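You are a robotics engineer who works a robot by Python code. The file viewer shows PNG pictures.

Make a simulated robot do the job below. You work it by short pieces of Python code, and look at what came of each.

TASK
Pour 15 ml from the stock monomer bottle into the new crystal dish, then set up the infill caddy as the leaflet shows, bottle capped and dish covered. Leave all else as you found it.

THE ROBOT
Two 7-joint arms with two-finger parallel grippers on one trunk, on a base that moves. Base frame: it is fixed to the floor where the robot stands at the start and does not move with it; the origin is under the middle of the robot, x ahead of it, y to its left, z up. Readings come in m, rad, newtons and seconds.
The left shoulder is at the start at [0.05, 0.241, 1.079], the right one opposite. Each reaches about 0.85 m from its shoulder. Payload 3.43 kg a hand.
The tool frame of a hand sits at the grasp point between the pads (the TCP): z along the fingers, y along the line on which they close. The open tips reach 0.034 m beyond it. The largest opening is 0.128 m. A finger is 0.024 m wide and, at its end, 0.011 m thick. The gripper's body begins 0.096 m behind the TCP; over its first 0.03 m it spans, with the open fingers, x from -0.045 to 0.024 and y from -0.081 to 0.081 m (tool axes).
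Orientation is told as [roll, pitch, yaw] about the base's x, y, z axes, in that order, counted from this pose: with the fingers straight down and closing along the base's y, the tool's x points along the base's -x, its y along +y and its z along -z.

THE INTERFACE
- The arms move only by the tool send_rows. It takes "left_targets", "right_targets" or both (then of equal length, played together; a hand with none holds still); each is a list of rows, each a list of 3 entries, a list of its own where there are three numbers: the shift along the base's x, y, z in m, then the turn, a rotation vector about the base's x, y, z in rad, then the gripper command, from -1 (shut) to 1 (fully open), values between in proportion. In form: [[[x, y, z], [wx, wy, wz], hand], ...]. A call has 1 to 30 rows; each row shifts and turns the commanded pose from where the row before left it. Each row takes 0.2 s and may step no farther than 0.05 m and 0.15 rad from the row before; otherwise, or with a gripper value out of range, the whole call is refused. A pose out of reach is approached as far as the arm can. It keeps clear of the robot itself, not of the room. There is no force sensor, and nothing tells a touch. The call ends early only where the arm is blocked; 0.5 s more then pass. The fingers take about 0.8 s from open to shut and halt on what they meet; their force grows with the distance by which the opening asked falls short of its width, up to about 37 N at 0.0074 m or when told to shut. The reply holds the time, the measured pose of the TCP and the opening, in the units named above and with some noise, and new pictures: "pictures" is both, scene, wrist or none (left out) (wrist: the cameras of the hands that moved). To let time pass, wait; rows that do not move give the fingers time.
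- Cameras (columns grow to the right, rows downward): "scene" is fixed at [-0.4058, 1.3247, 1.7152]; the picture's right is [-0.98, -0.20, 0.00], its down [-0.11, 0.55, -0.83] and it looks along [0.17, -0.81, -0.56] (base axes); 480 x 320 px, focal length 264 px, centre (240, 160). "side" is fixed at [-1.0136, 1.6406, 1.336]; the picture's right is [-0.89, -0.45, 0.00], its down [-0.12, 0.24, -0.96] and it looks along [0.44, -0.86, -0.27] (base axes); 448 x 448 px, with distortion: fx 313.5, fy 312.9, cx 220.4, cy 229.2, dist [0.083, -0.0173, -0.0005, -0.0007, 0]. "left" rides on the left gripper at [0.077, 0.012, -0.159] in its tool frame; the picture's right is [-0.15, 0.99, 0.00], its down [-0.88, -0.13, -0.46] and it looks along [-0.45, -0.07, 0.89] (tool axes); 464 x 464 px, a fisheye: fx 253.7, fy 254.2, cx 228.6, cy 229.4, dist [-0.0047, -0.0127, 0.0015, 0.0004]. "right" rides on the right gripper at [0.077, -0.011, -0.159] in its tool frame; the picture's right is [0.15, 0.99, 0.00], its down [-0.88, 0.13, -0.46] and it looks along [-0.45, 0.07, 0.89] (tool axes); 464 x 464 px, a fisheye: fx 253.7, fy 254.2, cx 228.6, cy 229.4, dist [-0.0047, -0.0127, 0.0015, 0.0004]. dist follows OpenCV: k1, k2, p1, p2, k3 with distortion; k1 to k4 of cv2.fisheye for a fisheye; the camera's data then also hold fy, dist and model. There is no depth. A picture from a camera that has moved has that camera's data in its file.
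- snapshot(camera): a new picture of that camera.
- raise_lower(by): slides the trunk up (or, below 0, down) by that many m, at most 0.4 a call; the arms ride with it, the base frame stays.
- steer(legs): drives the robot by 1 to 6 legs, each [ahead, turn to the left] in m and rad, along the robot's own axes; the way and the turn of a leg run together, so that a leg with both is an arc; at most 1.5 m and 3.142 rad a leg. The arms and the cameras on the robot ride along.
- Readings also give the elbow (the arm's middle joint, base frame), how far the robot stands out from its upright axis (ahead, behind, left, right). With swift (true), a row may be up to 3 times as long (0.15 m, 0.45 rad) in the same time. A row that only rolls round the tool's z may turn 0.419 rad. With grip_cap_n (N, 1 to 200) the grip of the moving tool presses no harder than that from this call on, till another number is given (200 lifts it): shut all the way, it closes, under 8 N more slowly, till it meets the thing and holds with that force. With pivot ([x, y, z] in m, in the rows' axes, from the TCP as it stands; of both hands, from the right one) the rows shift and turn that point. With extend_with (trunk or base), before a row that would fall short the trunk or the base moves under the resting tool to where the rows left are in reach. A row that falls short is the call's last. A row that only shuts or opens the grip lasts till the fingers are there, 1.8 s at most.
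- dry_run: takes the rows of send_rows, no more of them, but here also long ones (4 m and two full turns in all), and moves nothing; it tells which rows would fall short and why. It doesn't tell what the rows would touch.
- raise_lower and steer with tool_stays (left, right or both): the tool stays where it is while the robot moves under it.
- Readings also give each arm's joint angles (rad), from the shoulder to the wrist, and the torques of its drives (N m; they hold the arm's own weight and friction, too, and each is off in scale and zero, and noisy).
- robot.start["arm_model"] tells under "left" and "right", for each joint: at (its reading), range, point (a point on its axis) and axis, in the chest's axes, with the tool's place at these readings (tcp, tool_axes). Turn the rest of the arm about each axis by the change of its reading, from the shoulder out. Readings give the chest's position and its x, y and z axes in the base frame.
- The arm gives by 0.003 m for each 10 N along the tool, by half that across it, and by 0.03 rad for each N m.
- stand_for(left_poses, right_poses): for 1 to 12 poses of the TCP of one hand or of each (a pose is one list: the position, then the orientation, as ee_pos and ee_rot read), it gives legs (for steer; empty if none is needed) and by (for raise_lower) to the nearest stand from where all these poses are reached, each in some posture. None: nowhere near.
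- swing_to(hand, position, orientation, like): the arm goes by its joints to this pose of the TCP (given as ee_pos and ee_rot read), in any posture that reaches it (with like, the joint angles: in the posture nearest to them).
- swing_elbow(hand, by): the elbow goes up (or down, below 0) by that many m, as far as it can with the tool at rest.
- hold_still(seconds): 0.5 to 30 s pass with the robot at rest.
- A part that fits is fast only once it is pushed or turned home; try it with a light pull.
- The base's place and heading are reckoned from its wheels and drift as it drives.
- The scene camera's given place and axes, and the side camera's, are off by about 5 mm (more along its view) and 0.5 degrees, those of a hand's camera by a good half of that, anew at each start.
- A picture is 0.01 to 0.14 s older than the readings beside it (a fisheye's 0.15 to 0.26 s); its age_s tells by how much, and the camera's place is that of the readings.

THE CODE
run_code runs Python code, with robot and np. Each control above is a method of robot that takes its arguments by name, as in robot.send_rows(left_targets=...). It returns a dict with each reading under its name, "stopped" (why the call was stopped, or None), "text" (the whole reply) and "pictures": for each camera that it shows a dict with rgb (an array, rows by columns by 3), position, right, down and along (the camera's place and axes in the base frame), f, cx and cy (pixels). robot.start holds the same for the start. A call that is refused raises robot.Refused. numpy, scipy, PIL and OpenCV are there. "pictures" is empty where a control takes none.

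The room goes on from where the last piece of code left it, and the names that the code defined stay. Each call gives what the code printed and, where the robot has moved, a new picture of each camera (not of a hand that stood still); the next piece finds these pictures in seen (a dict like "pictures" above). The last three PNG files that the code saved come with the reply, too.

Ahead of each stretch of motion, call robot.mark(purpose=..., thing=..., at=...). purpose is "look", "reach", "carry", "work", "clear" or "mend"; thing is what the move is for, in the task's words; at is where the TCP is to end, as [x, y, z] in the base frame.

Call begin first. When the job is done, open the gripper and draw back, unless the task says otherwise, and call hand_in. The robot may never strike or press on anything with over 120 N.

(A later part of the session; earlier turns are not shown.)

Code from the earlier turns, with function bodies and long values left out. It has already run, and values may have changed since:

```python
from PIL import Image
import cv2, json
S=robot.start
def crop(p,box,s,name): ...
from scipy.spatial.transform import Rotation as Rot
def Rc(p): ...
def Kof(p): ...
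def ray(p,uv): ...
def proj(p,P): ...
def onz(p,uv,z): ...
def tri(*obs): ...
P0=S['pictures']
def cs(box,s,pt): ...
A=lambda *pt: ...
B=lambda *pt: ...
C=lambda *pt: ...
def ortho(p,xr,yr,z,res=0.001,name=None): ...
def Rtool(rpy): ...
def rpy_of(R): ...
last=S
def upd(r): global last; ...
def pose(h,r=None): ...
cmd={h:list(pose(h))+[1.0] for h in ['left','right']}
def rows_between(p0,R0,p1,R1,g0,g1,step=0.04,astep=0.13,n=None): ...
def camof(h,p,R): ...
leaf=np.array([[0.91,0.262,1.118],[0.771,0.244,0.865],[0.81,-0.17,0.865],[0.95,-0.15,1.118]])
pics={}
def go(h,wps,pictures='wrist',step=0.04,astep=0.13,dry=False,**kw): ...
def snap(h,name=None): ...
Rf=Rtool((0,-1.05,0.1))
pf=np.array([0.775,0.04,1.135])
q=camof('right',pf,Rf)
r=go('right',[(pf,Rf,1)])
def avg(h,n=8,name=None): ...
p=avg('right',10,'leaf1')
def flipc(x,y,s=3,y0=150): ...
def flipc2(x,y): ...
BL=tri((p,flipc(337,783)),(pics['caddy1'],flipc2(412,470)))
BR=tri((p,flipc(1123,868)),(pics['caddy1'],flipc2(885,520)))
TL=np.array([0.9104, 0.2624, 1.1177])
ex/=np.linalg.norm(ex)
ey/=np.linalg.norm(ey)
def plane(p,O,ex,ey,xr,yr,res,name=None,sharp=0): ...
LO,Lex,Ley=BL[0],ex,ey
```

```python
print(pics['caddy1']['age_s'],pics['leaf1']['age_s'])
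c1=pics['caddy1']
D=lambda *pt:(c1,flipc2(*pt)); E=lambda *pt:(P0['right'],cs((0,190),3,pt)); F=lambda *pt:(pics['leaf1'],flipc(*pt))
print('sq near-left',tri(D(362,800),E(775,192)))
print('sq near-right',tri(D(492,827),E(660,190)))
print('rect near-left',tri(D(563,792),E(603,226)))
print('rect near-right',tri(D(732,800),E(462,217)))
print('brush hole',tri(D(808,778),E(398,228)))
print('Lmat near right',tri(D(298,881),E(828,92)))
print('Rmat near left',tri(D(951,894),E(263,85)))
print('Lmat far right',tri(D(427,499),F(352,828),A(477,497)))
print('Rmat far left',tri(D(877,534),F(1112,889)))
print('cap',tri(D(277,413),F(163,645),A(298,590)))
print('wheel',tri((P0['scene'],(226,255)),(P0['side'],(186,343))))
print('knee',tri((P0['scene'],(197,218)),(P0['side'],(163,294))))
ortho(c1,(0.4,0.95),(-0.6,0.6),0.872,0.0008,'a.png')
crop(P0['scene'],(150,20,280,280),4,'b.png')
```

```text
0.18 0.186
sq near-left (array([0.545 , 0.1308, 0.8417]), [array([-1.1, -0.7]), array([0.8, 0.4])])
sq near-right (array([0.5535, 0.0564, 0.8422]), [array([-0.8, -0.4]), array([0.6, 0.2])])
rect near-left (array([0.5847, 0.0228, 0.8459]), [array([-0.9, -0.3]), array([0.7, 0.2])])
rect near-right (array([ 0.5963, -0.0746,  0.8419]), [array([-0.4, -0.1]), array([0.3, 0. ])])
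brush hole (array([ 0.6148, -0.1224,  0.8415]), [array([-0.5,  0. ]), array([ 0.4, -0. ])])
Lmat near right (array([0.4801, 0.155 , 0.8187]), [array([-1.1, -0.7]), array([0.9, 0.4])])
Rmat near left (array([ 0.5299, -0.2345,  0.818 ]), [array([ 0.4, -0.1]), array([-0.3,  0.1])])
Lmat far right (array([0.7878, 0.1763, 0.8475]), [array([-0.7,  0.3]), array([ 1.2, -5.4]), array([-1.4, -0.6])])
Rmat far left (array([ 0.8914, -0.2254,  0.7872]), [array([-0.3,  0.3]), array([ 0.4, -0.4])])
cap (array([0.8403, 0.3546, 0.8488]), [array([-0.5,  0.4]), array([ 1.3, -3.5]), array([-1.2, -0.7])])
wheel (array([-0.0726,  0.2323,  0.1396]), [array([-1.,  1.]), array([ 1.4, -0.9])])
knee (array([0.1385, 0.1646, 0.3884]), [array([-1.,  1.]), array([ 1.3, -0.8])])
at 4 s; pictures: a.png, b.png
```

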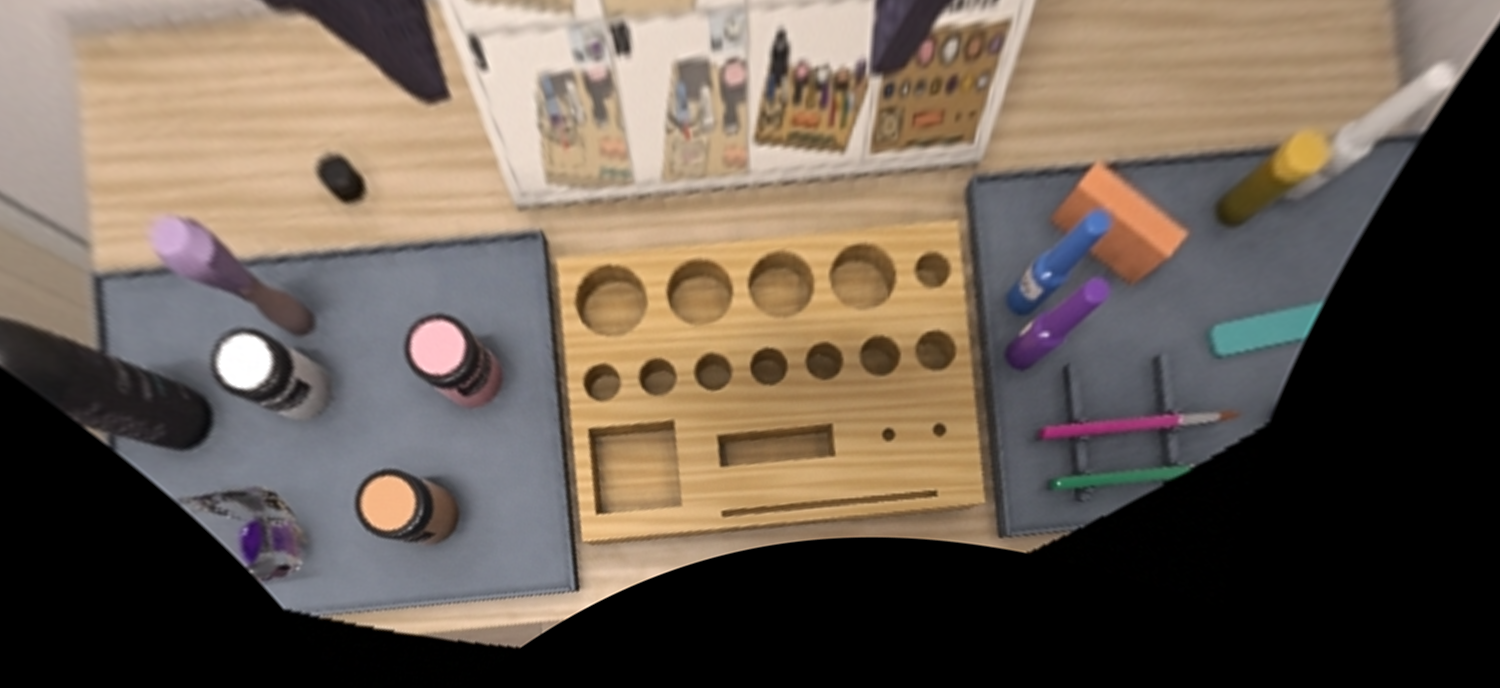

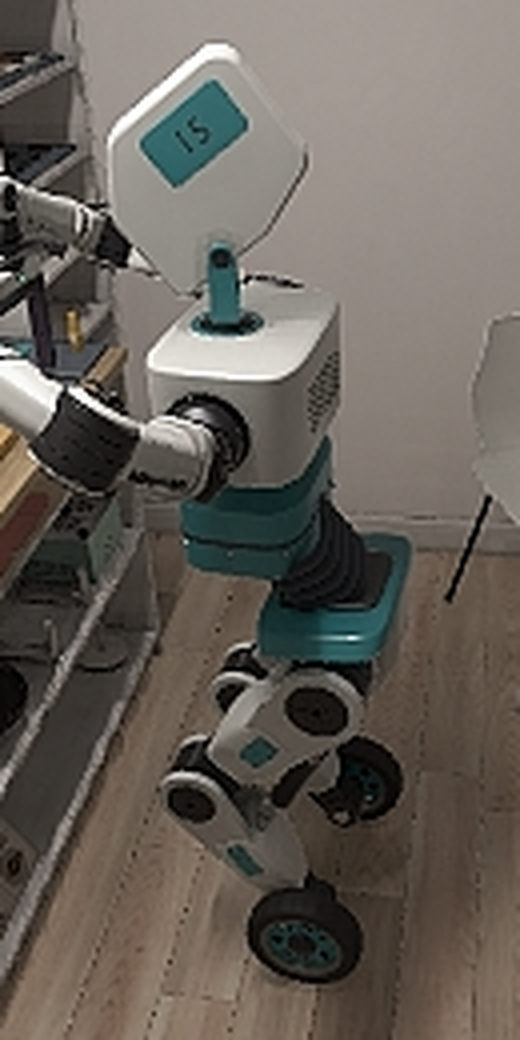

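```python
AM=S['arm_model']
def fk(h,q,chest=None):
    m=AM[h]; R=np.eye(3); t=np.zeros(3); pts=[]; axs=[]
    for i in range(7):
        a=np.array(m['axis'][i]); a=a/np.linalg.norm(a); p=np.array(m['point'][i])
        pts.append(R@p+t); axs.append(R@a)
        Ri=Rot.from_rotvec(a*(q[i]-m['at'][i])).as_matrix()
        t=R@(p-Ri@p)+t; R=R@Ri
    P=R@np.array(m['tcp'])+t; T=R@np.array(m['tool_axes']).T
    cp,cR=chest if chest is not None else (np.array(last['chest position']),np.array(last['chest axes']).T)
    return cR@P+cp,cR@T,np.array(pts)@cR.T+cp,np.array(axs)@cR.T
def ikstep(h,q,p,R,chest=None,it=30):
    q=np.array(q,float); rg=np.array(AM[h]['range']); mid=rg.mean(1); w=(rg[:,1]-rg[:,0])/2
    for k in range(it):
        P,T,pts,axs=fk(h,q,chest)
        e=np.r_[p-P,0.3*Rot.from_matrix(R@T.T).as_rotvec()]
        J=np.vstack([np.cross(axs,P-pts).T,0.3*axs.T])
        Jp=J.T@np.linalg.inv(J@J.T+1e-4*np.eye(6))
        u=(q-mid)/w
        dq=Jp@e+((np.eye(7)-Jp@J)@(-0.05*u**7) if k<it-8 else 0)
        dq*=min(1,0.2/max(abs(dq).max(),1e-9))
        q=np.clip(q+dq,rg[:,0],rg[:,1])
    return q,np.linalg.norm(e)
def Raz(az,el,top=True):
    """tool z at azimuth az, el below horizontal; camera on top (far side) or below (near side)"""
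    z=np.array([np.cos(el)*np.cos(az),np.cos(el)*np.sin(az),-np.sin(el)])
    x=np.array([np.sin(el)*np.cos(az),np.sin(el)*np.sin(az),np.cos(el)])*(1 if top else -1)
    return np.array([x,np.cross(z,x),z]).T
def sim(h,wps,q=None,chest=None,p0=None,R0=None,verbose=True):
    q=np.array(last[h+'_joint angles'] if q is None else q)
    p0,R0=fk(h,q,chest)[:2]
    for w in wps:
        p,R=np.array(w[0],float),w[1]; rv=Rot.from_matrix(R@R0.T).as_rotvec(); n=int(max(np.linalg.norm(p-p0)/0.03,np.linalg.norm(rv)/0.1))+1; em=0
        for i in range(1,n+1):
            q,e=ikstep(h,q,p0+(p-p0)*i/n,Rot.from_rotvec(rv*i/n).as_matrix()@R0,chest,it=14); em=max(em,e)
        if verbose: print(p,q.round(2),'err',round(em,4),'elbow',fk(h,q,chest)[2][3].round(2))
        p0,R0=p,R
    return q
def drylong(h,wps):
    p0,R0,g=cmd[h]; rows=[]
    for w in wps:
        rows+=rows_between(p0,R0,np.array(w[0],float),w[1],g,g,n=1); p0,R0=np.array(w[0],float),w[1]
    return robot.dry_run(**{h+'_targets':rows})['text']
print(fk('right',last['right_joint angles'])[0],last['right_ee_pos'])
d=np.radians
W=[((0.40,0.41,1.04),Rtool((0,0,-1.4))),((0.50,0.43,0.97),Raz(0.5,d(60))),((0.57,0.48,0.92),Raz(0.5,d(25))),((0.636,0.517,0.90),Raz(0.5,d(25))),
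   ((0.60,0.49,0.97),Raz(0.5,d(30))),((0.47,0.40,0.92),Raz(0.4,d(70))),((0.46,0.40,0.90),Raz(0.4,d(120))),((0.50,0.38,0.96),Raz(0.3,d(50))),((0.745,0.125,0.96),Raz(-0.1,d(25))),((0.745,0.125,0.9),Raz(-0.1,d(25)))]
sim('left',W); print(drylong('left',W))
ortho(c1,(0.4,1.0),(-0.65,0.65),0.818,0.001,'a.png')
ortho(P0['left'],(0.4,0.7),(0.1,0.65),0.818,0.0005,'b.png')
```

```text
[0.7692 0.0411 1.1366] [0.7685, 0.0417, 1.1357]
[0.4  0.41 1.04] [-0.27  2.14  0.47  1.68  2.14 -1.65 -1.05] err 0.0 elbow [0.11 0.5  1.24]
[0.5  0.43 0.97] [-0.43  2.07  0.47  1.92  1.51 -1.17 -1.97] err 0.0 elbow [0.13 0.51 1.21]
[0.57 0.48 0.92] [-0.76  2.02  0.37  2.    0.35 -1.   -1.21] err 0.0 elbow [0.16 0.52 1.17]
[0.636 0.517 0.9  ] [-0.95  2.19  0.4   1.66  0.36 -0.77 -1.1 ] err 0.0 elbow [0.21 0.49 1.17]
[0.6  0.49 0.97] [-0.59  2.19  0.28  1.85  0.71 -0.81 -1.37] err 0.0 elbow [0.17 0.49 1.22]
[0.47 0.4  0.92] [-0.41  2.17  0.29  1.96  1.71 -1.03 -2.09] err 0.0 elbow [0.14 0.49 1.24]
[0.46 0.4  0.9 ] [-1.13  2.42  0.68  0.97  2.4  -1.8  -2.72] err 0.0 elbow [0.28 0.44 1.17]
[0.5  0.38 0.96] [-0.44  1.99  0.48  2.15  1.22 -1.08 -1.87] err 0.0 elbow [0.12 0.52 1.19]
[0.745 0.125 0.96 ] [-1.15  2.57  0.99  1.46  0.61 -0.7  -1.47] err 0.1261 elbow [0.3  0.4  1.18]
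[0.745 0.125 0.9  ] [-1.15  2.57  0.87  1.47  0.41 -0.7  -1.22] err 0.1729 elbow [0.3  0.4  1.18]
left hand would fall short: row 9, 10 (row 9: joint 1, 2 at its end (1 is at the shoulder); short by 0.077 m and 0.122 rad; another posture of the arm reaches the last pose; with extend_with the robot looks for a place from which the rows are in reach)
at 4 s; pictures: scene, side, a.png, b.png
```

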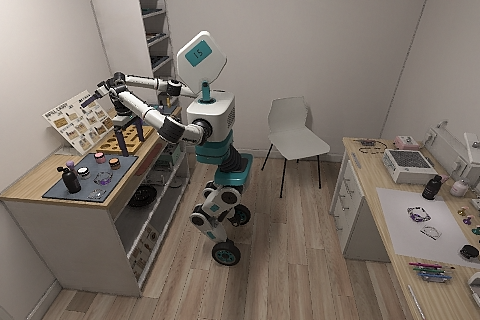

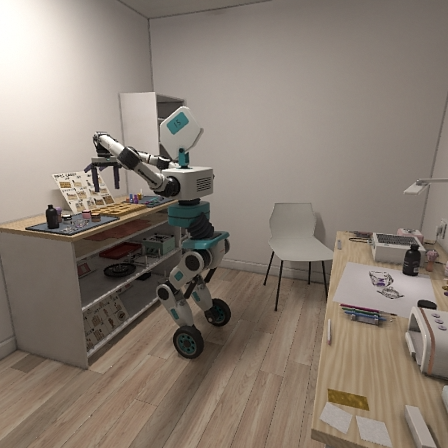

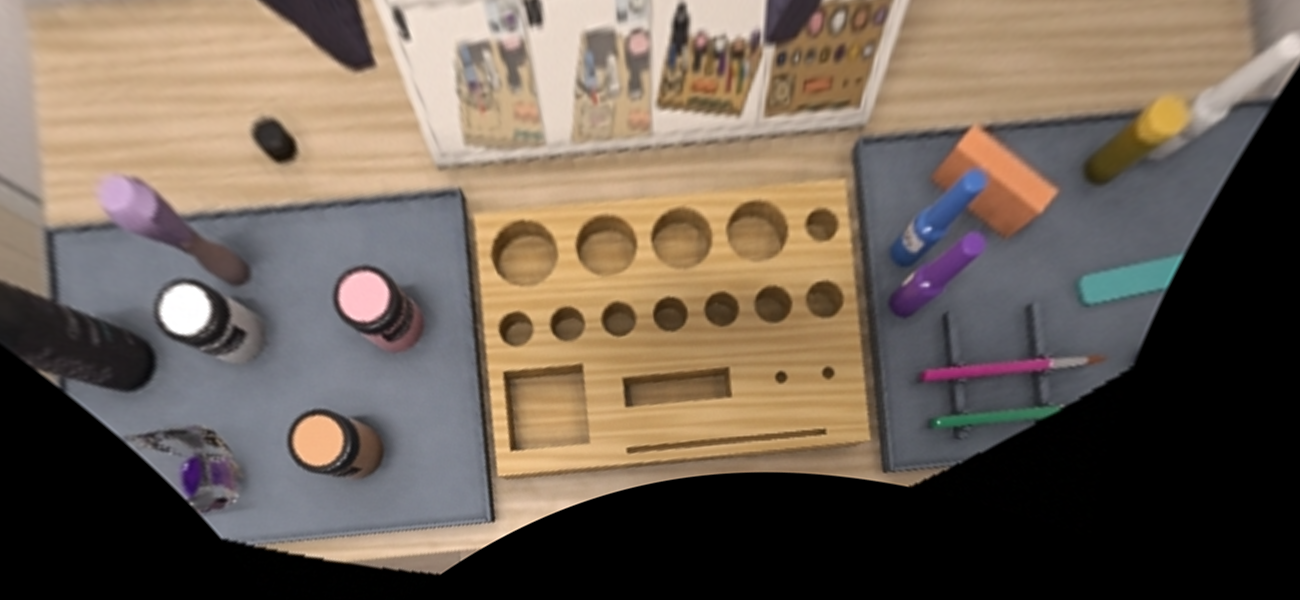

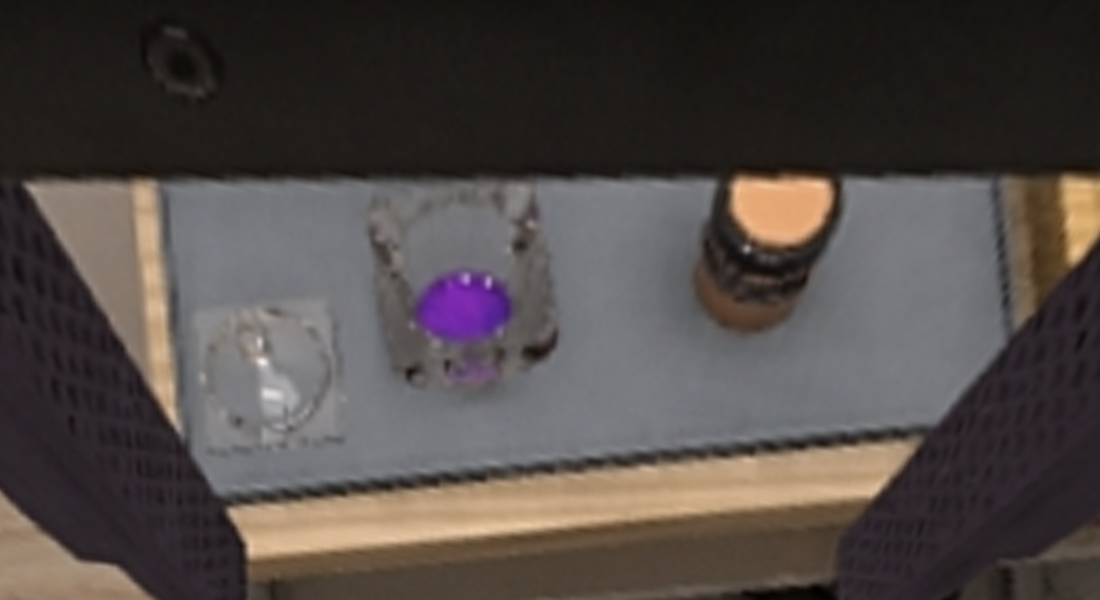

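```python
def allik(h,p,R,chest=None,n=60,seed=0):
    rs=np.random.RandomState(seed); rg=np.array(AM[h]['range']); out=[]
    for i in range(n):
        q=rg[:,0]+(rg[:,1]-rg[:,0])*(0.1+0.8*rs.rand(7))
        q,e=ikstep(h,q,np.array(p,float),R,chest,it=50)
        if e<1e-3 and all(abs(q-o).max()>0.35 for o in out): out.append(q)
    return out
for q in sorted(allik('left',*W[1]),key=lambda q:(q[5]>0,q[0])):
    print(q.round(2),fk('left',q)[2][3].round(2))
```

```text
[-0.67  1.93  0.81  1.92  1.4  -1.35 -1.99] [0.14 0.53 1.17]
[-0.37  2.12  0.38  1.92  1.55 -1.11 -1.97] [0.13 0.5  1.23]
[-0.27  2.47  0.04  1.92  1.83 -0.75 -2.02] [0.13 0.43 1.31]
[ 1.07  1.15 -0.63  1.92  1.04 -1.83 -2.17] [0.18 0.52 1.03]
[ 1.18 -0.32  0.77  1.92 -0.96 -1.91  2.49] [0.33 0.16 0.98]
[ 1.42  1.26 -1.07  1.92  1.17 -1.68 -2.09] [0.16 0.53 1.07]
[ 2.41 -0.4   2.25  1.92 -1.83 -0.74  2.29] [0.25 0.13 1.29]
[-0.91  1.88  1.11  1.92 -1.81  1.44  1.13] [0.14 0.53 1.14]
[-0.28  2.34  0.13  1.92 -1.42  0.87  1.15] [0.13 0.46 1.28]
[ 1.08  1.16 -0.64  1.92 -2.09  1.82  0.98] [0.18 0.52 1.03]
[ 1.27 -0.4   0.89  1.92  2.08  1.81 -0.72] [0.33 0.13 1.  ]
[ 1.72  1.29 -1.43  1.92 -1.9   1.59  1.08] [0.15 0.53 1.1 ]
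[ 2.07  1.28 -1.84  1.92 -1.84  1.49  1.11] [0.15 0.53 1.12]
[ 2.51  1.2  -2.37  1.92 -1.73  1.33  1.15] [0.14 0.52 1.17]
[ 2.64 -0.15  2.56  1.92  0.82  0.44 -0.55] [0.21 0.2  1.34]
at 4 s; pictures: none, as the robot has not moved
```

```python
def swingpath(h,q1,q0=None,n=10):
    q0=np.array(last[h+'_joint angles']) if q0 is None else q0
    for s in np.linspace(0,1,n+1):
        P,T,pts,_=fk(h,q0+(q1-q0)*s); print(round(s,1),P.round(3),'z',T[:,2].round(2),'elbow',pts[3].round(2))
Rg=Raz(0.35,d(30))
pl=np.array([0.50,0.45,0.96]); Rl=Raz(0.35,d(45))
def roll(R,a): return R@Rot.from_rotvec([0,0,a]).as_matrix()
W=[(pl,Rl),((0.57,0.49,0.935),Rg),((0.636,0.517,0.90),Rg),((0.6,0.51,0.95),roll(Rg,0.3)),((0.54,0.505,0.89),roll(Rg,1.3)),((0.54,0.505,0.9),roll(Rg,1.9)),((0.55,0.45,0.99),Rg),((0.745,0.125,0.97),Raz(-0.2,d(30))),((0.745,0.125,0.9),Raz(-0.2,d(30)))]
for seed in ([1.42,1.26,-1.07,1.92,1.17,-1.68,-2.09],[1.72,1.29,-1.43,1.92,-1.9,1.59,1.08],[1.2,1.0,-1.0,1.92,-1.9,1.59,1.08]):
    q,e=ikstep('left',seed,pl,Rl); print('---',q.round(2),e)
    swingpath('left',q,n=6)
    sim('left',W[1:],q=q)
```

```text
--- [ 1.29  1.5  -1.11  2.12  1.   -1.29 -2.13] 7.281054481281412e-16
0.0 [0.306 0.394 1.098] z [ 0.  0. -1.] elbow [0.04 0.5  1.24]
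0.2 [0.324 0.446 1.065] z [ 0.12  0.05 -0.99] elbow [0.02 0.52 1.21]
0.3 [0.345 0.483 1.029] z [ 0.22  0.1  -0.97] elbow [0.02 0.53 1.17]
0.5 [0.374 0.503 0.995] z [ 0.31  0.16 -0.94] elbow [0.02 0.54 1.14]
0.7 [0.411 0.503 0.969] z [ 0.41  0.21 -0.89] elbow [0.04 0.55 1.11]
0.8 [0.455 0.485 0.957] z [ 0.53  0.24 -0.81] elbow [0.06 0.55 1.09]
1.0 [0.5  0.45 0.96] z [ 0.66  0.24 -0.71] elbow [0.09 0.55 1.08]
[0.57  0.49  0.935] [ 1.16  1.45 -1.21  1.95  0.58 -0.94 -1.96] err 0.0 elbow [0.11 0.55 1.06]
[0.636 0.517 0.9  ] [ 1.15  1.26 -1.24  1.62  0.56 -0.8  -2.05] err 0.0 elbow [0.16 0.53 1.04]
[0.6  0.51 0.95] [ 1.27  1.38 -1.26  1.8   0.66 -0.91 -2.38] err 0.0 elbow [0.13 0.54 1.06]
[0.54  0.505 0.89 ] [ 1.26  1.54 -1.49  2.    0.42 -0.82 -3.  ] err 0.0251 elbow [0.08 0.55 1.07]
[0.54  0.505 0.9  ] [ 1.5   1.55 -1.71  2.01  0.45 -0.83 -3.  ] err 0.2128 elbow [0.08 0.55 1.07]
[0.55 0.45 0.99] [ 1.77  1.45 -1.68  2.1   0.69 -1.12 -1.94] err 0.1872 elbow [0.11 0.55 1.09]
[0.745 0.125 0.97 ] [ 1.64  0.51 -1.65  1.36  0.81 -0.78 -2.13] err 0.0 elbow [0.33 0.38 1.1 ]
[0.745 0.125 0.9  ] [ 1.51  0.5  -1.67  1.34  0.64 -0.71 -2.02] err 0.0 elbow [0.33 0.37 1.06]
--- [ 1.63  1.51 -1.46  2.12 -2.14  1.27  1.02] 4.3762310554244086e-16
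0.0 [0.306 0.394 1.098] z [ 0.  0. -1.] elbow [0.04 0.5  1.24]
0.2 [0.435 0.529 1.133] z [ 0.61  0.37 -0.7 ] elbow [0.01 0.52 1.21]
0.3 [0.499 0.571 1.237] z [ 0.9   0.43 -0.07] elbow [0.01 0.53 1.17]
0.5 [0.519 0.474 1.279] z [ 0.96 -0.01  0.29] elbow [0.01 0.54 1.13]
0.7 [0.514 0.344 1.182] z [ 0.86 -0.5   0.04] elbow [0.03 0.55 1.1 ]
0.8 [0.501 0.332 1.019] z [ 0.73 -0.42 -0.53] elbow [0.06 0.55 1.09]
1.0 [0.5  0.45 0.96] z [ 0.66  0.24 -0.71] elbow [0.09 0.55 1.08]
[0.57  0.49  0.935] [ 1.48  1.45 -1.56  1.95 -2.56  0.92  1.22] err 0.0 elbow [0.11 0.55 1.07]
[0.636 0.517 0.9  ] [ 1.42  1.27 -1.58  1.62 -2.57  0.76  1.2 ] err 0.0 elbow [0.16 0.53 1.06]
[0.6  0.51 0.95] [ 1.54  1.39 -1.57  1.8  -2.47  0.88  0.81] err 0.0 elbow [0.13 0.54 1.08]
[0.54  0.505 0.89 ] [ 1.41  1.54 -1.64  2.   -2.72  0.82  0.06] err 0.0 elbow [0.08 0.55 1.07]
[0.54  0.505 0.9  ] [ 1.4   1.55 -1.6   2.01 -2.68  0.83 -0.58] err 0.0 elbow [0.08 0.55 1.07]
[0.55 0.45 0.99] [ 1.45  1.44 -1.34  2.1  -2.46  1.15  1.17] err 0.0 elbow [0.11 0.55 1.08]
[0.745 0.125 0.97 ] [ 1.54  0.51 -1.49  1.36 -2.38  0.85  0.92] err 0.0 elbow [0.33 0.38 1.07]
[0.745 0.125 0.9  ] [ 1.43  0.51 -1.54  1.34 -2.53  0.75  1.04] err 0.0 elbow [0.33 0.37 1.04]
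--- [ 1.14  1.49 -0.95  2.12 -2.15  1.3   1.  ] 5.435265495550233e-16
0.0 [0.306 0.394 1.098] z [ 0.  0. -1.] elbow [0.04 0.5  1.24]
0.2 [0.446 0.514 1.135] z [ 0.63  0.35 -0.69] elbow [0.02 0.52 1.21]
0.3 [0.516 0.542 1.246] z [ 0.92  0.38 -0.06] elbow [0.02 0.53 1.18]
0.5 [0.529 0.44  1.288] z [ 0.95 -0.09  0.29] elbow [0.03 0.54 1.14]
0.7 [0.514 0.323 1.186] z [ 0.84 -0.54  0.02] elbow [0.04 0.55 1.11]
0.8 [0.501 0.328 1.022] z [ 0.73 -0.42 -0.55] elbow [0.06 0.55 1.09]
1.0 [0.5  0.45 0.96] z [ 0.66  0.24 -0.71] elbow [0.09 0.55 1.07]
[0.57  0.49  0.935] [ 1.01  1.44 -1.05  1.95 -2.57  0.96  1.16] err 0.0 elbow [0.1  0.55 1.06]
[0.636 0.517 0.9  ] [ 1.03  1.24 -1.08  1.62 -2.58  0.83  1.04] err 0.0 elbow [0.15 0.53 1.03]
[0.6  0.51 0.95] [ 1.12  1.37 -1.09  1.8  -2.49  0.93  0.73] err 0.0 elbow [0.13 0.54 1.05]
[0.54  0.505 0.89 ] [ 1.02  1.54 -1.25  2.   -2.72  0.82  0.05] err 0.0 elbow [0.08 0.55 1.07]
[0.54  0.505 0.9  ] [ 1.04  1.55 -1.23  2.01 -2.68  0.84 -0.59] err 0.0 elbow [0.08 0.55 1.07]
[0.55 0.45 0.99] [ 1.15  1.43 -1.02  2.1  -2.47  1.18  1.13] err 0.0 elbow [0.11 0.54 1.06]
[0.745 0.125 0.97 ] [ 1.42  0.5  -1.3   1.36 -2.44  0.92  0.82] err 0.0 elbow [0.33 0.37 1.04]
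[0.745 0.125 0.9  ] [ 1.33  0.5  -1.38  1.34 -2.56  0.8   0.94] err 0.0 elbow [0.33 0.37 1.02]
at 4 s; pictures: none, as the robot has not moved
```

```python
qB,e=ikstep('left',[1.2,1.0,-1.0,1.92,-1.9,1.59,1.08],pl,Rl)
robot.mark(purpose='reach',thing='stock monomer bottle',at=[0.636,0.517,0.90])
try:
    r=upd(robot.swing_to(hand='left',position=pl.tolist(),orientation=rpy_of(Rl).tolist(),like=qB.tolist()))
    print(r['text']); cmd['left']=[pl,Rl,1.0]
    p=avg('left',4,'L1')
    crop(p,(0,0,464,320),3,'a.png')
except robot.Refused as ex_: print('refused',ex_)
```

```text
t: 7.0
left_ee_pos: [0.5498, 0.3471, 1.1077]
left_ee_rot: [1.576, -0.583, -1.986]
left_finger_gap: 0.1278
left_joint angles: [0.621, 1.658, -0.567, 2.058, 0.473, -0.031, 0.197]
left_joint torques: [6.48, 8.3, 7.75, -0.71, 0.12, 0.33, 0.04]
left_elbow: [0.0512, 0.5499, 1.0995]
right_ee_pos: [0.7689, 0.0419, 1.1358]
right_ee_rot: [0.006, -1.024, 0.096]
right_finger_gap: 0.128
right_joint angles: [1.906, -0.3, -1.564, 0.297, 1.213, -0.965, 0.627]
right_joint torques: [17.6, 3.07, 1.93, -0.47, -0.51, 0.79, 0.06]
right_elbow: [0.324, -0.1293, 1.1724]
trunk travel left (down, up): [-0.248, 0.153]
robot x, y, heading: [-0.0001, 0.0025, 0.001]
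stands out: [0.811, 0.28, 0.612, 0.305]
chest position: [0.0004, 0.0006, 1.0774]
chest axes: [[1.0, 0.0, 0.0], [0.0, 1.0, 0.0001], [0.0, -0.0001, 1.0]]
stopped (right hand): the arm was blocked (arm near the robot's body); the commanded pose is now the measured one
at 7 s; pictures: scene, left, side, a.png
```

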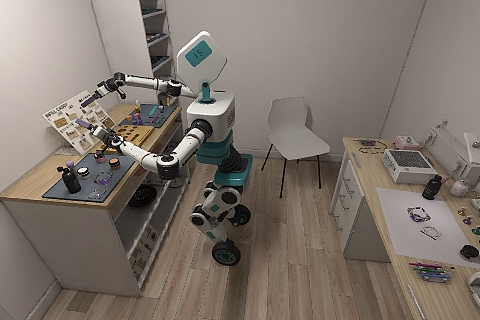

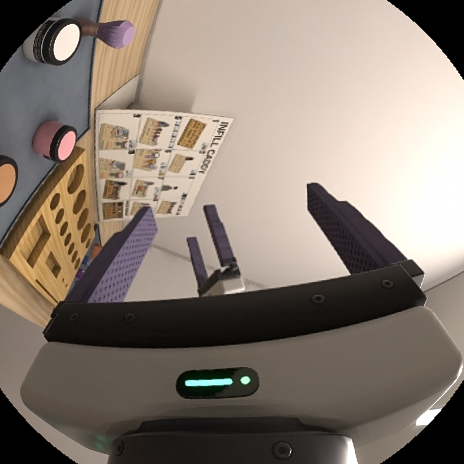

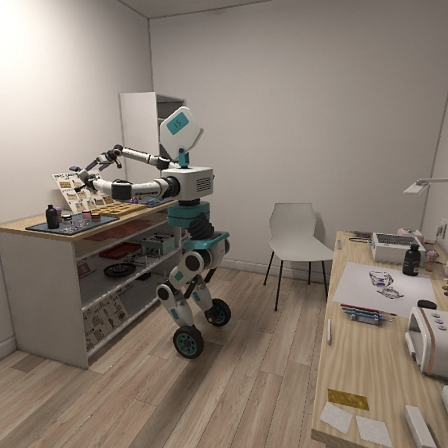

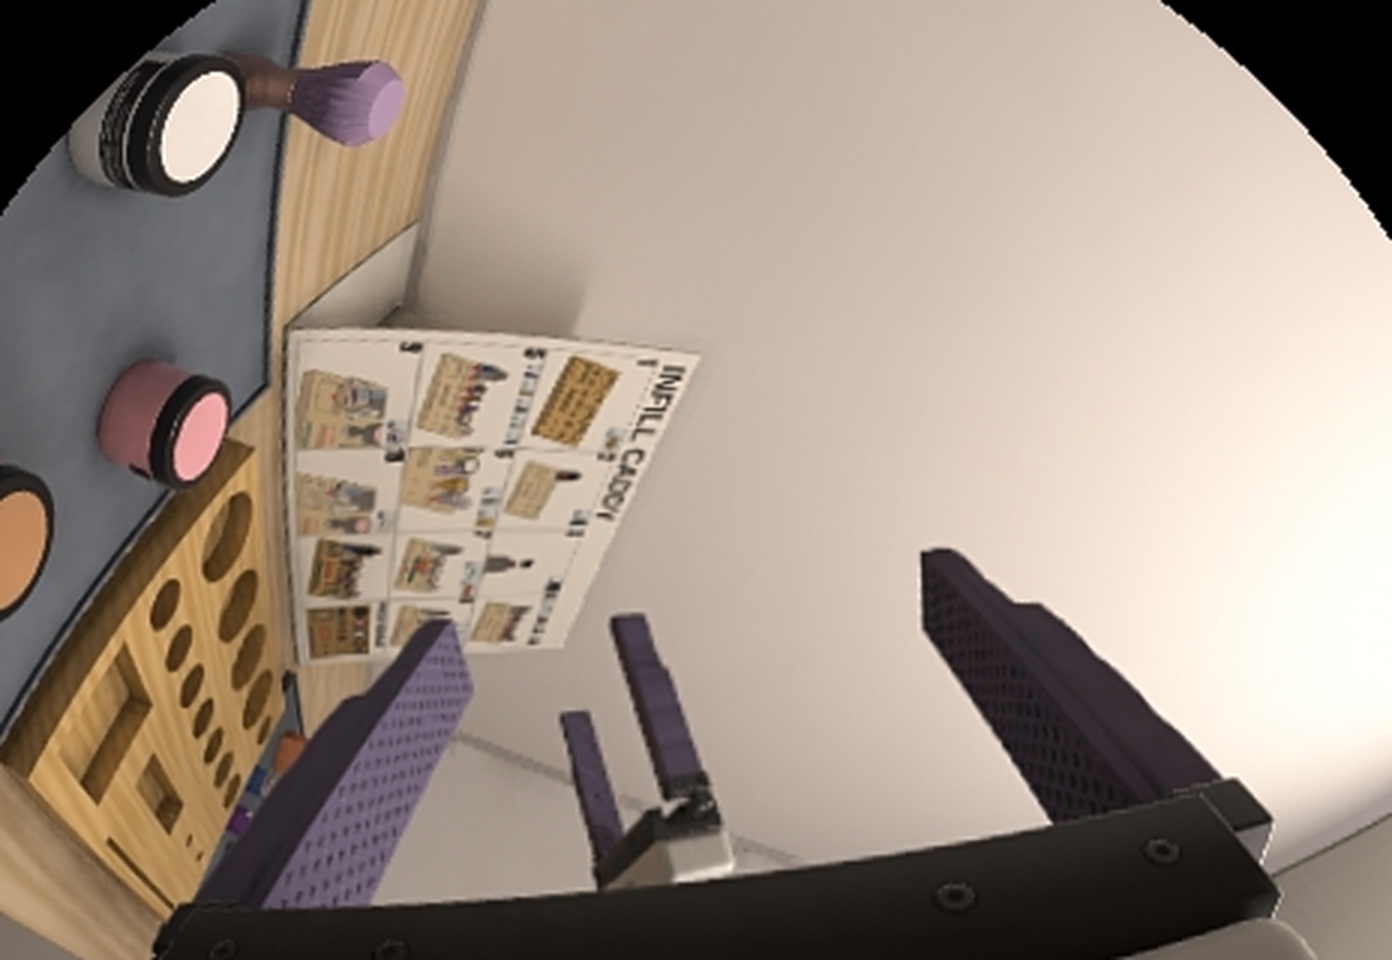

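```python
cmd['right']=list(pose('right'))+[1.0]; cmd['left']=list(pose('left'))+[1.0]
robot.mark(purpose='clear',thing='leaflet',at=[0.62,-0.40,1.10])
r=go('right',[((0.62,-0.40,1.10),Raz(0.0,d(62),False),1)])
avg('right',4,'R1')
robot.mark(purpose='reach',thing='stock monomer bottle',at=[0.636,0.517,0.90])
try:
    r=upd(robot.swing_to(hand='left',position=pl.tolist(),orientation=rpy_of(Rl).tolist(),like=qB.tolist()))
    print(r['text']); cmd['left']=[pl,Rl,1.0]
    p=avg('left',4,'L2')
    crop(p,(0,0,464,320),3,'a.png')
except robot.Refused as ex_: print('refused',ex_)
crop(pics['R1']['rgb'][::-1,::-1],(0,150,464,464),3,'b.png')
```

```text
right at [ 0.6195 -0.3993  1.1006] err [-0.5  0.7  0.6] rot err [ 0.003 -0.    -0.001] gap 0.128 q [2.014, 0.845, -1.518, 1.108, 1.538, -1.574, 0.265] t 10.0
t: 13.9
left_ee_pos: [0.5, 0.4512, 0.9601]
left_ee_rot: [0.001, 0.788, -2.789]
left_finger_gap: 0.1278
left_joint angles: [0.895, 1.475, -0.709, 2.122, -2.176, 1.314, 1.002]
left_joint torques: [7.12, 5.76, 7.38, 0.34, -0.68, -0.29, 0.08]
left_elbow: [0.0945, 0.5485, 1.0713]
right_ee_pos: [0.6204, -0.4002, 1.0998]
right_ee_rot: [0.0, -0.488, -0.003]
right_finger_gap: 0.128
right_joint angles: [2.005, 0.857, -1.532, 1.133, 1.539, -1.555, 0.279]
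right_joint torques: [15.01, -2.84, 5.69, -0.1, -0.17, 0.47, 0.03]
right_elbow: [0.2462, -0.4625, 1.1743]
trunk travel left (down, up): [-0.248, 0.153]
robot x, y, heading: [-0.0001, 0.0025, 0.001]
stands out: [0.647, 0.28, 0.613, 0.522]
chest position: [-0.0, -0.0007, 1.0834]
chest axes: [[1.0, 0.0, 0.0], [0.0, 1.0, 0.0], [0.0, 0.0, 1.0]]
at 14 s; pictures: scene, right, left, side, a.png, b.png
```

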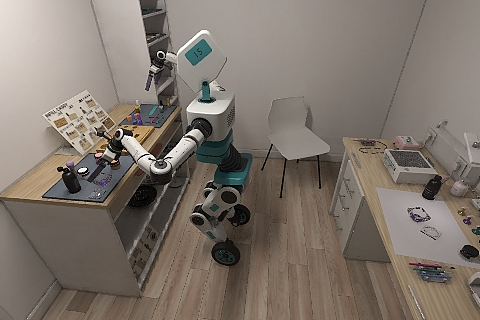

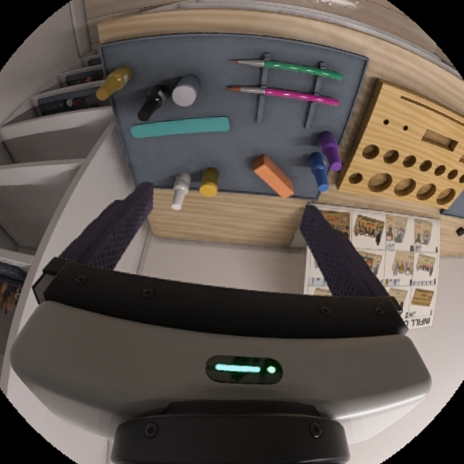

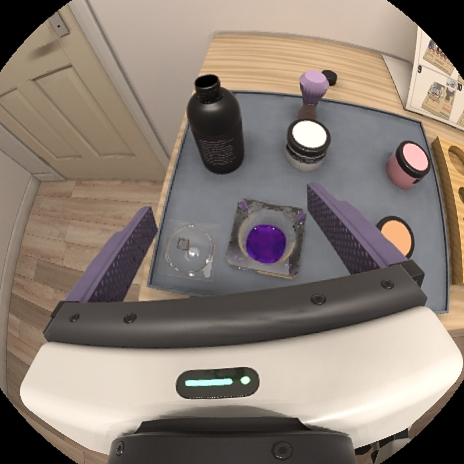

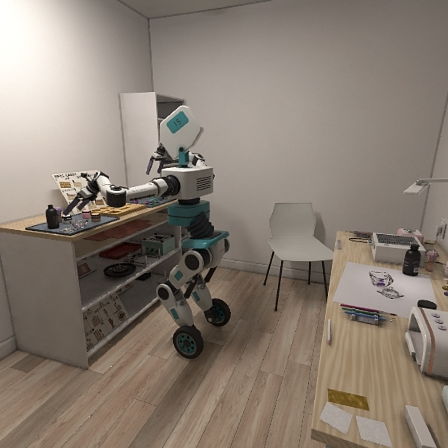

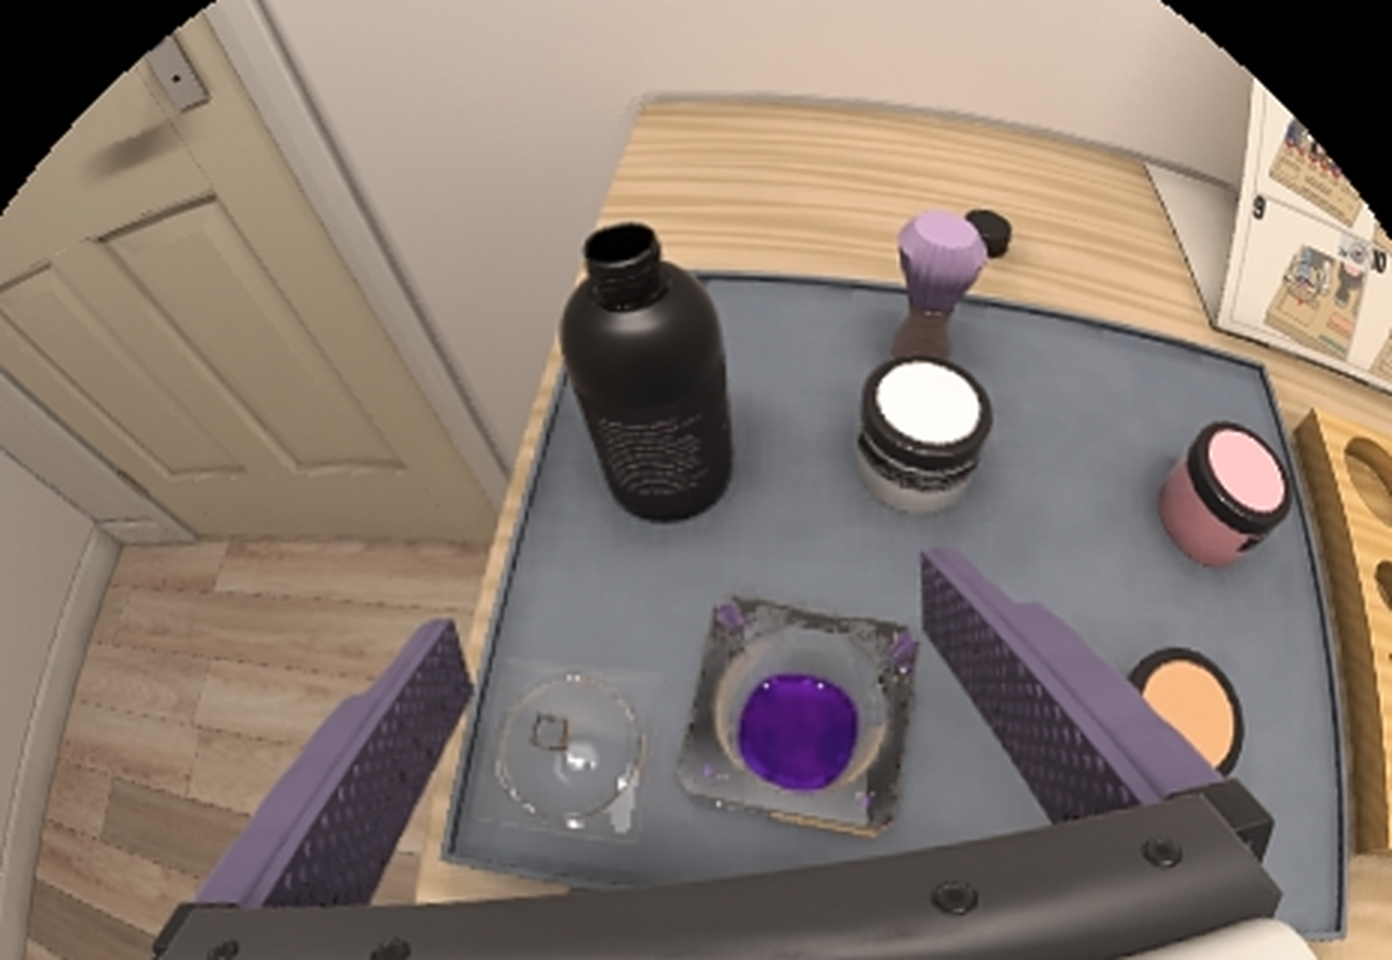

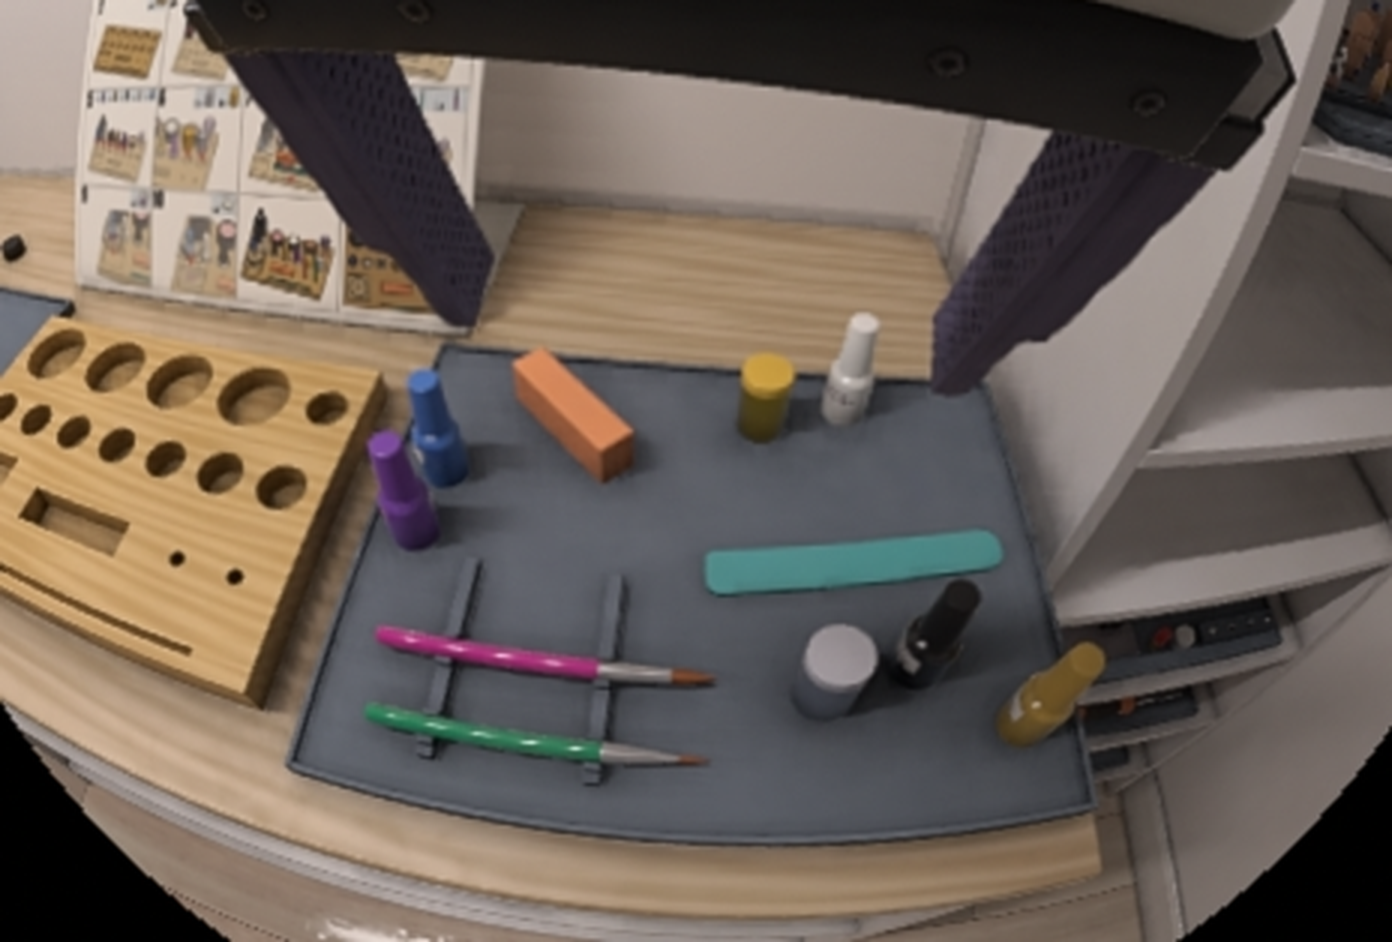

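```python
p=avg('left',12,'L2')
def zoom(p,box,s,name=None,gamma=1.0,sharp=0.0,grid=0):
    src=p.get('f32',p['rgb'].astype(np.float32))
    if sharp: src=src+sharp*(src-cv2.GaussianBlur(src,(0,0),1.0))
    im=src[box[1]:box[3],box[0]:box[2]]
    im=cv2.resize(im,None,fx=s,fy=s,interpolation=cv2.INTER_LANCZOS4)
    im=np.ascontiguousarray((255*(np.clip(im,0,255)/255)**gamma).astype(np.uint8))
    if name: Image.fromarray(im).save(name)
    return im
zoom(p,(155,190,315,285),9,'a.png',sharp=0.7)
zoom(p,(175,65,255,180),9,'b.png',gamma=0.5)
zoom(pics['caddy1'],(425,60,464,140),12,'c.png',gamma=0.8)
```

```text
at 14 s; pictures: a.png, b.png, c.png
```

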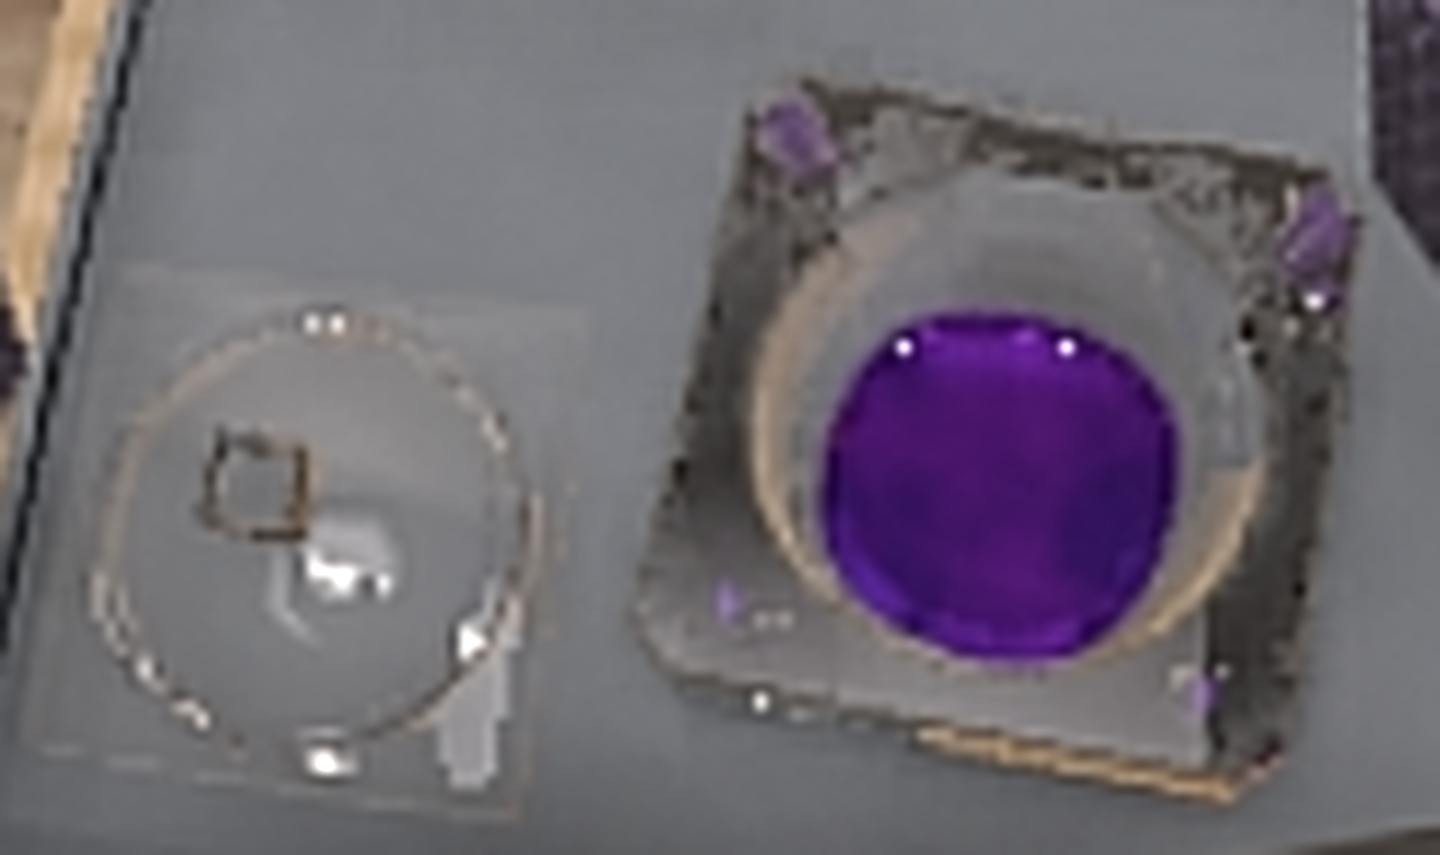

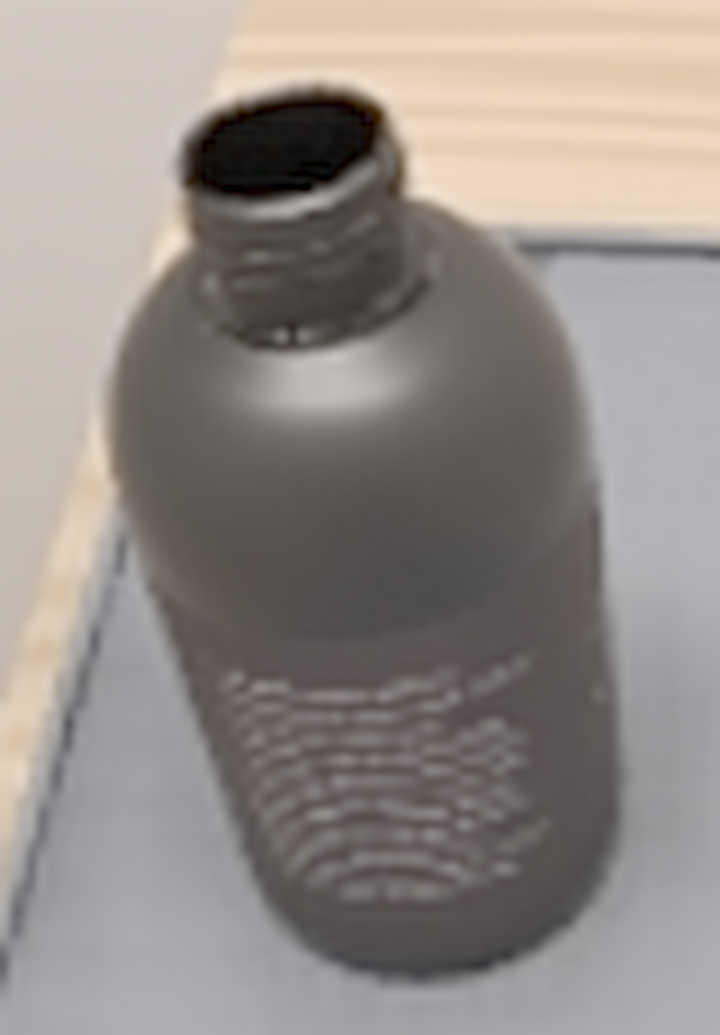

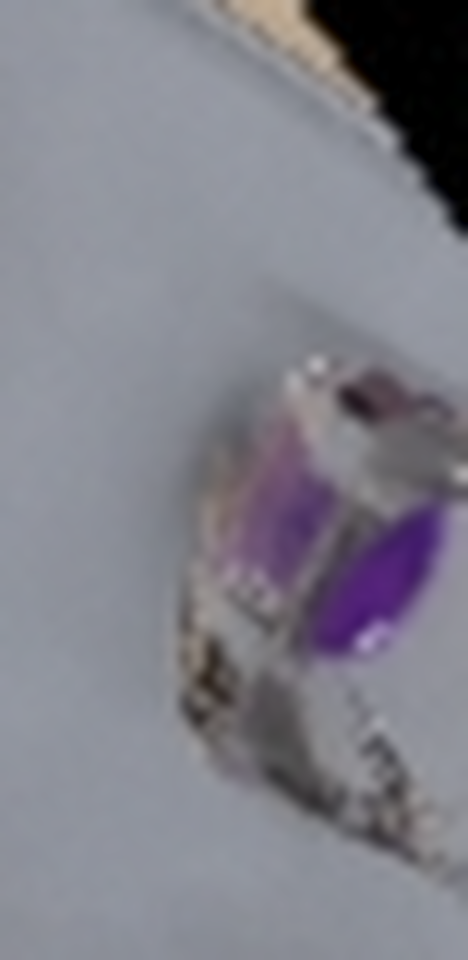

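```python
L2=pics['L2']; L1=pics['L1']; R1=pics['R1']
G=lambda *pt:(L2,cs((0,0),3,pt)); H=lambda *pt:(L1,cs((0,0),3,pt)); I=lambda *pt:(R1,flipc(*pt))
print('mat far right',tri(G(1266,365),H(268,385),D(427,499),I(74,303)))
print('mat near right',tri(G(1346,938),D(298,881),E(828,92)))
print('mat near left',tri(G(442,858),E(1286,122)))
print('pink top',tri(G(1245,471),H(200,437),D(272,559)))
print('white top',tri(G(928,403),H(201,123),D(117,506)))
print('orange top',tri(G(1187,717),D(137,677),C(355,468)))
print('duster top',tri(G(943,229),H(381,101),D(145,417)))
print('caddy far left',tri(G(1313,410),H(251,447),D(431,525)))
print('leaf BL',tri(G(1212,325),H(286,328),D(412,470),F(337,783),I(77,285)))
print('Rmat near left',tri(D(951,894),E(263,85),I(289,766)))
print('brush hole',tri(D(808,778),E(398,228),I(177,558)))
print('cap',tri(D(277,413),F(163,645),I(12,243),G(987,222)))
print('purple',tri(G(798,731),C(690,345)))
zoom(P0['left'],(225,225,325,295),13,'a.png',sharp=0.3)
zoom(P0['right'],(360,230,430,285),16,'b.png',sharp=0.3)
s=avg('scene',16,'scene1'); zoom(s,(55,155,125,205),18,'c.png',sharp=0.3)
```

```text
mat far right (array([0.7974, 0.1813, 0.8376]), [array([-0.2,  2.4]), array([ 0.2, -0.4]), array([-0.6,  0.8]), array([0.2, 0.9])])
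mat near right (array([0.4781, 0.149 , 0.8365]), [array([-1.6,  2.3]), array([-0.6, -1.6]), array([-0.3,  3. ])])
mat near left (array([0.4409, 0.5598, 0.8196]), [array([ 0. , -0.1]), array([ 0., -0.])])
pink top (array([0.6687, 0.2438, 0.8821]), [array([0.8, 1.4]), array([ 0.3, -1. ]), array([0.1, 0.5])])
white top (array([0.6583, 0.3958, 0.8811]), [array([0.3, 1.1]), array([-0.1, -0.2]), array([0. , 0.7])])
orange top (array([0.5463, 0.2815, 0.8813]), [array([-0.4,  1.9]), array([-0.4,  0.4]), array([0.1, 0.6])])
duster top (array([0.7229, 0.3991, 0.9217]), [array([0.3, 2.5]), array([ 0.8, -0.2]), array([0. , 1.2])])
caddy far left (array([0.7588, 0.1626, 0.8532]), [array([0.1, 1.8]), array([ 0.9, -0.5]), array([-0.1,  0.6])])
leaf BL (array([0.8279, 0.2104, 0.8316]), [array([1. , 1.3]), array([ 1.4, -1.5]), array([ 0.5, -0. ]), array([ 0.3, -2.7]), array([-0.3,  1.4])])
Rmat near left (array([ 0.5267, -0.2259,  0.8312]), [array([ 0.5, -0.8]), array([0.1, 1.8]), array([-0.4, -1.7])])
brush hole (array([ 0.6089, -0.1176,  0.8538]), [array([-0.4, -0.7]), array([0.5, 1.4]), array([-0.2, -1.1])])
cap (array([0.8507, 0.3652, 0.8415]), [array([0.1, 1.4]), array([ 0.6, -2.1]), array([-0.3,  1.1]), array([-0. ,  1.4])])
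purple (array([0.5193, 0.4206, 0.86  ]), [array([3. , 0.6]), array([ 1.7, -0.2])])
at 14 s; pictures: a.png, b.png, c.png
```

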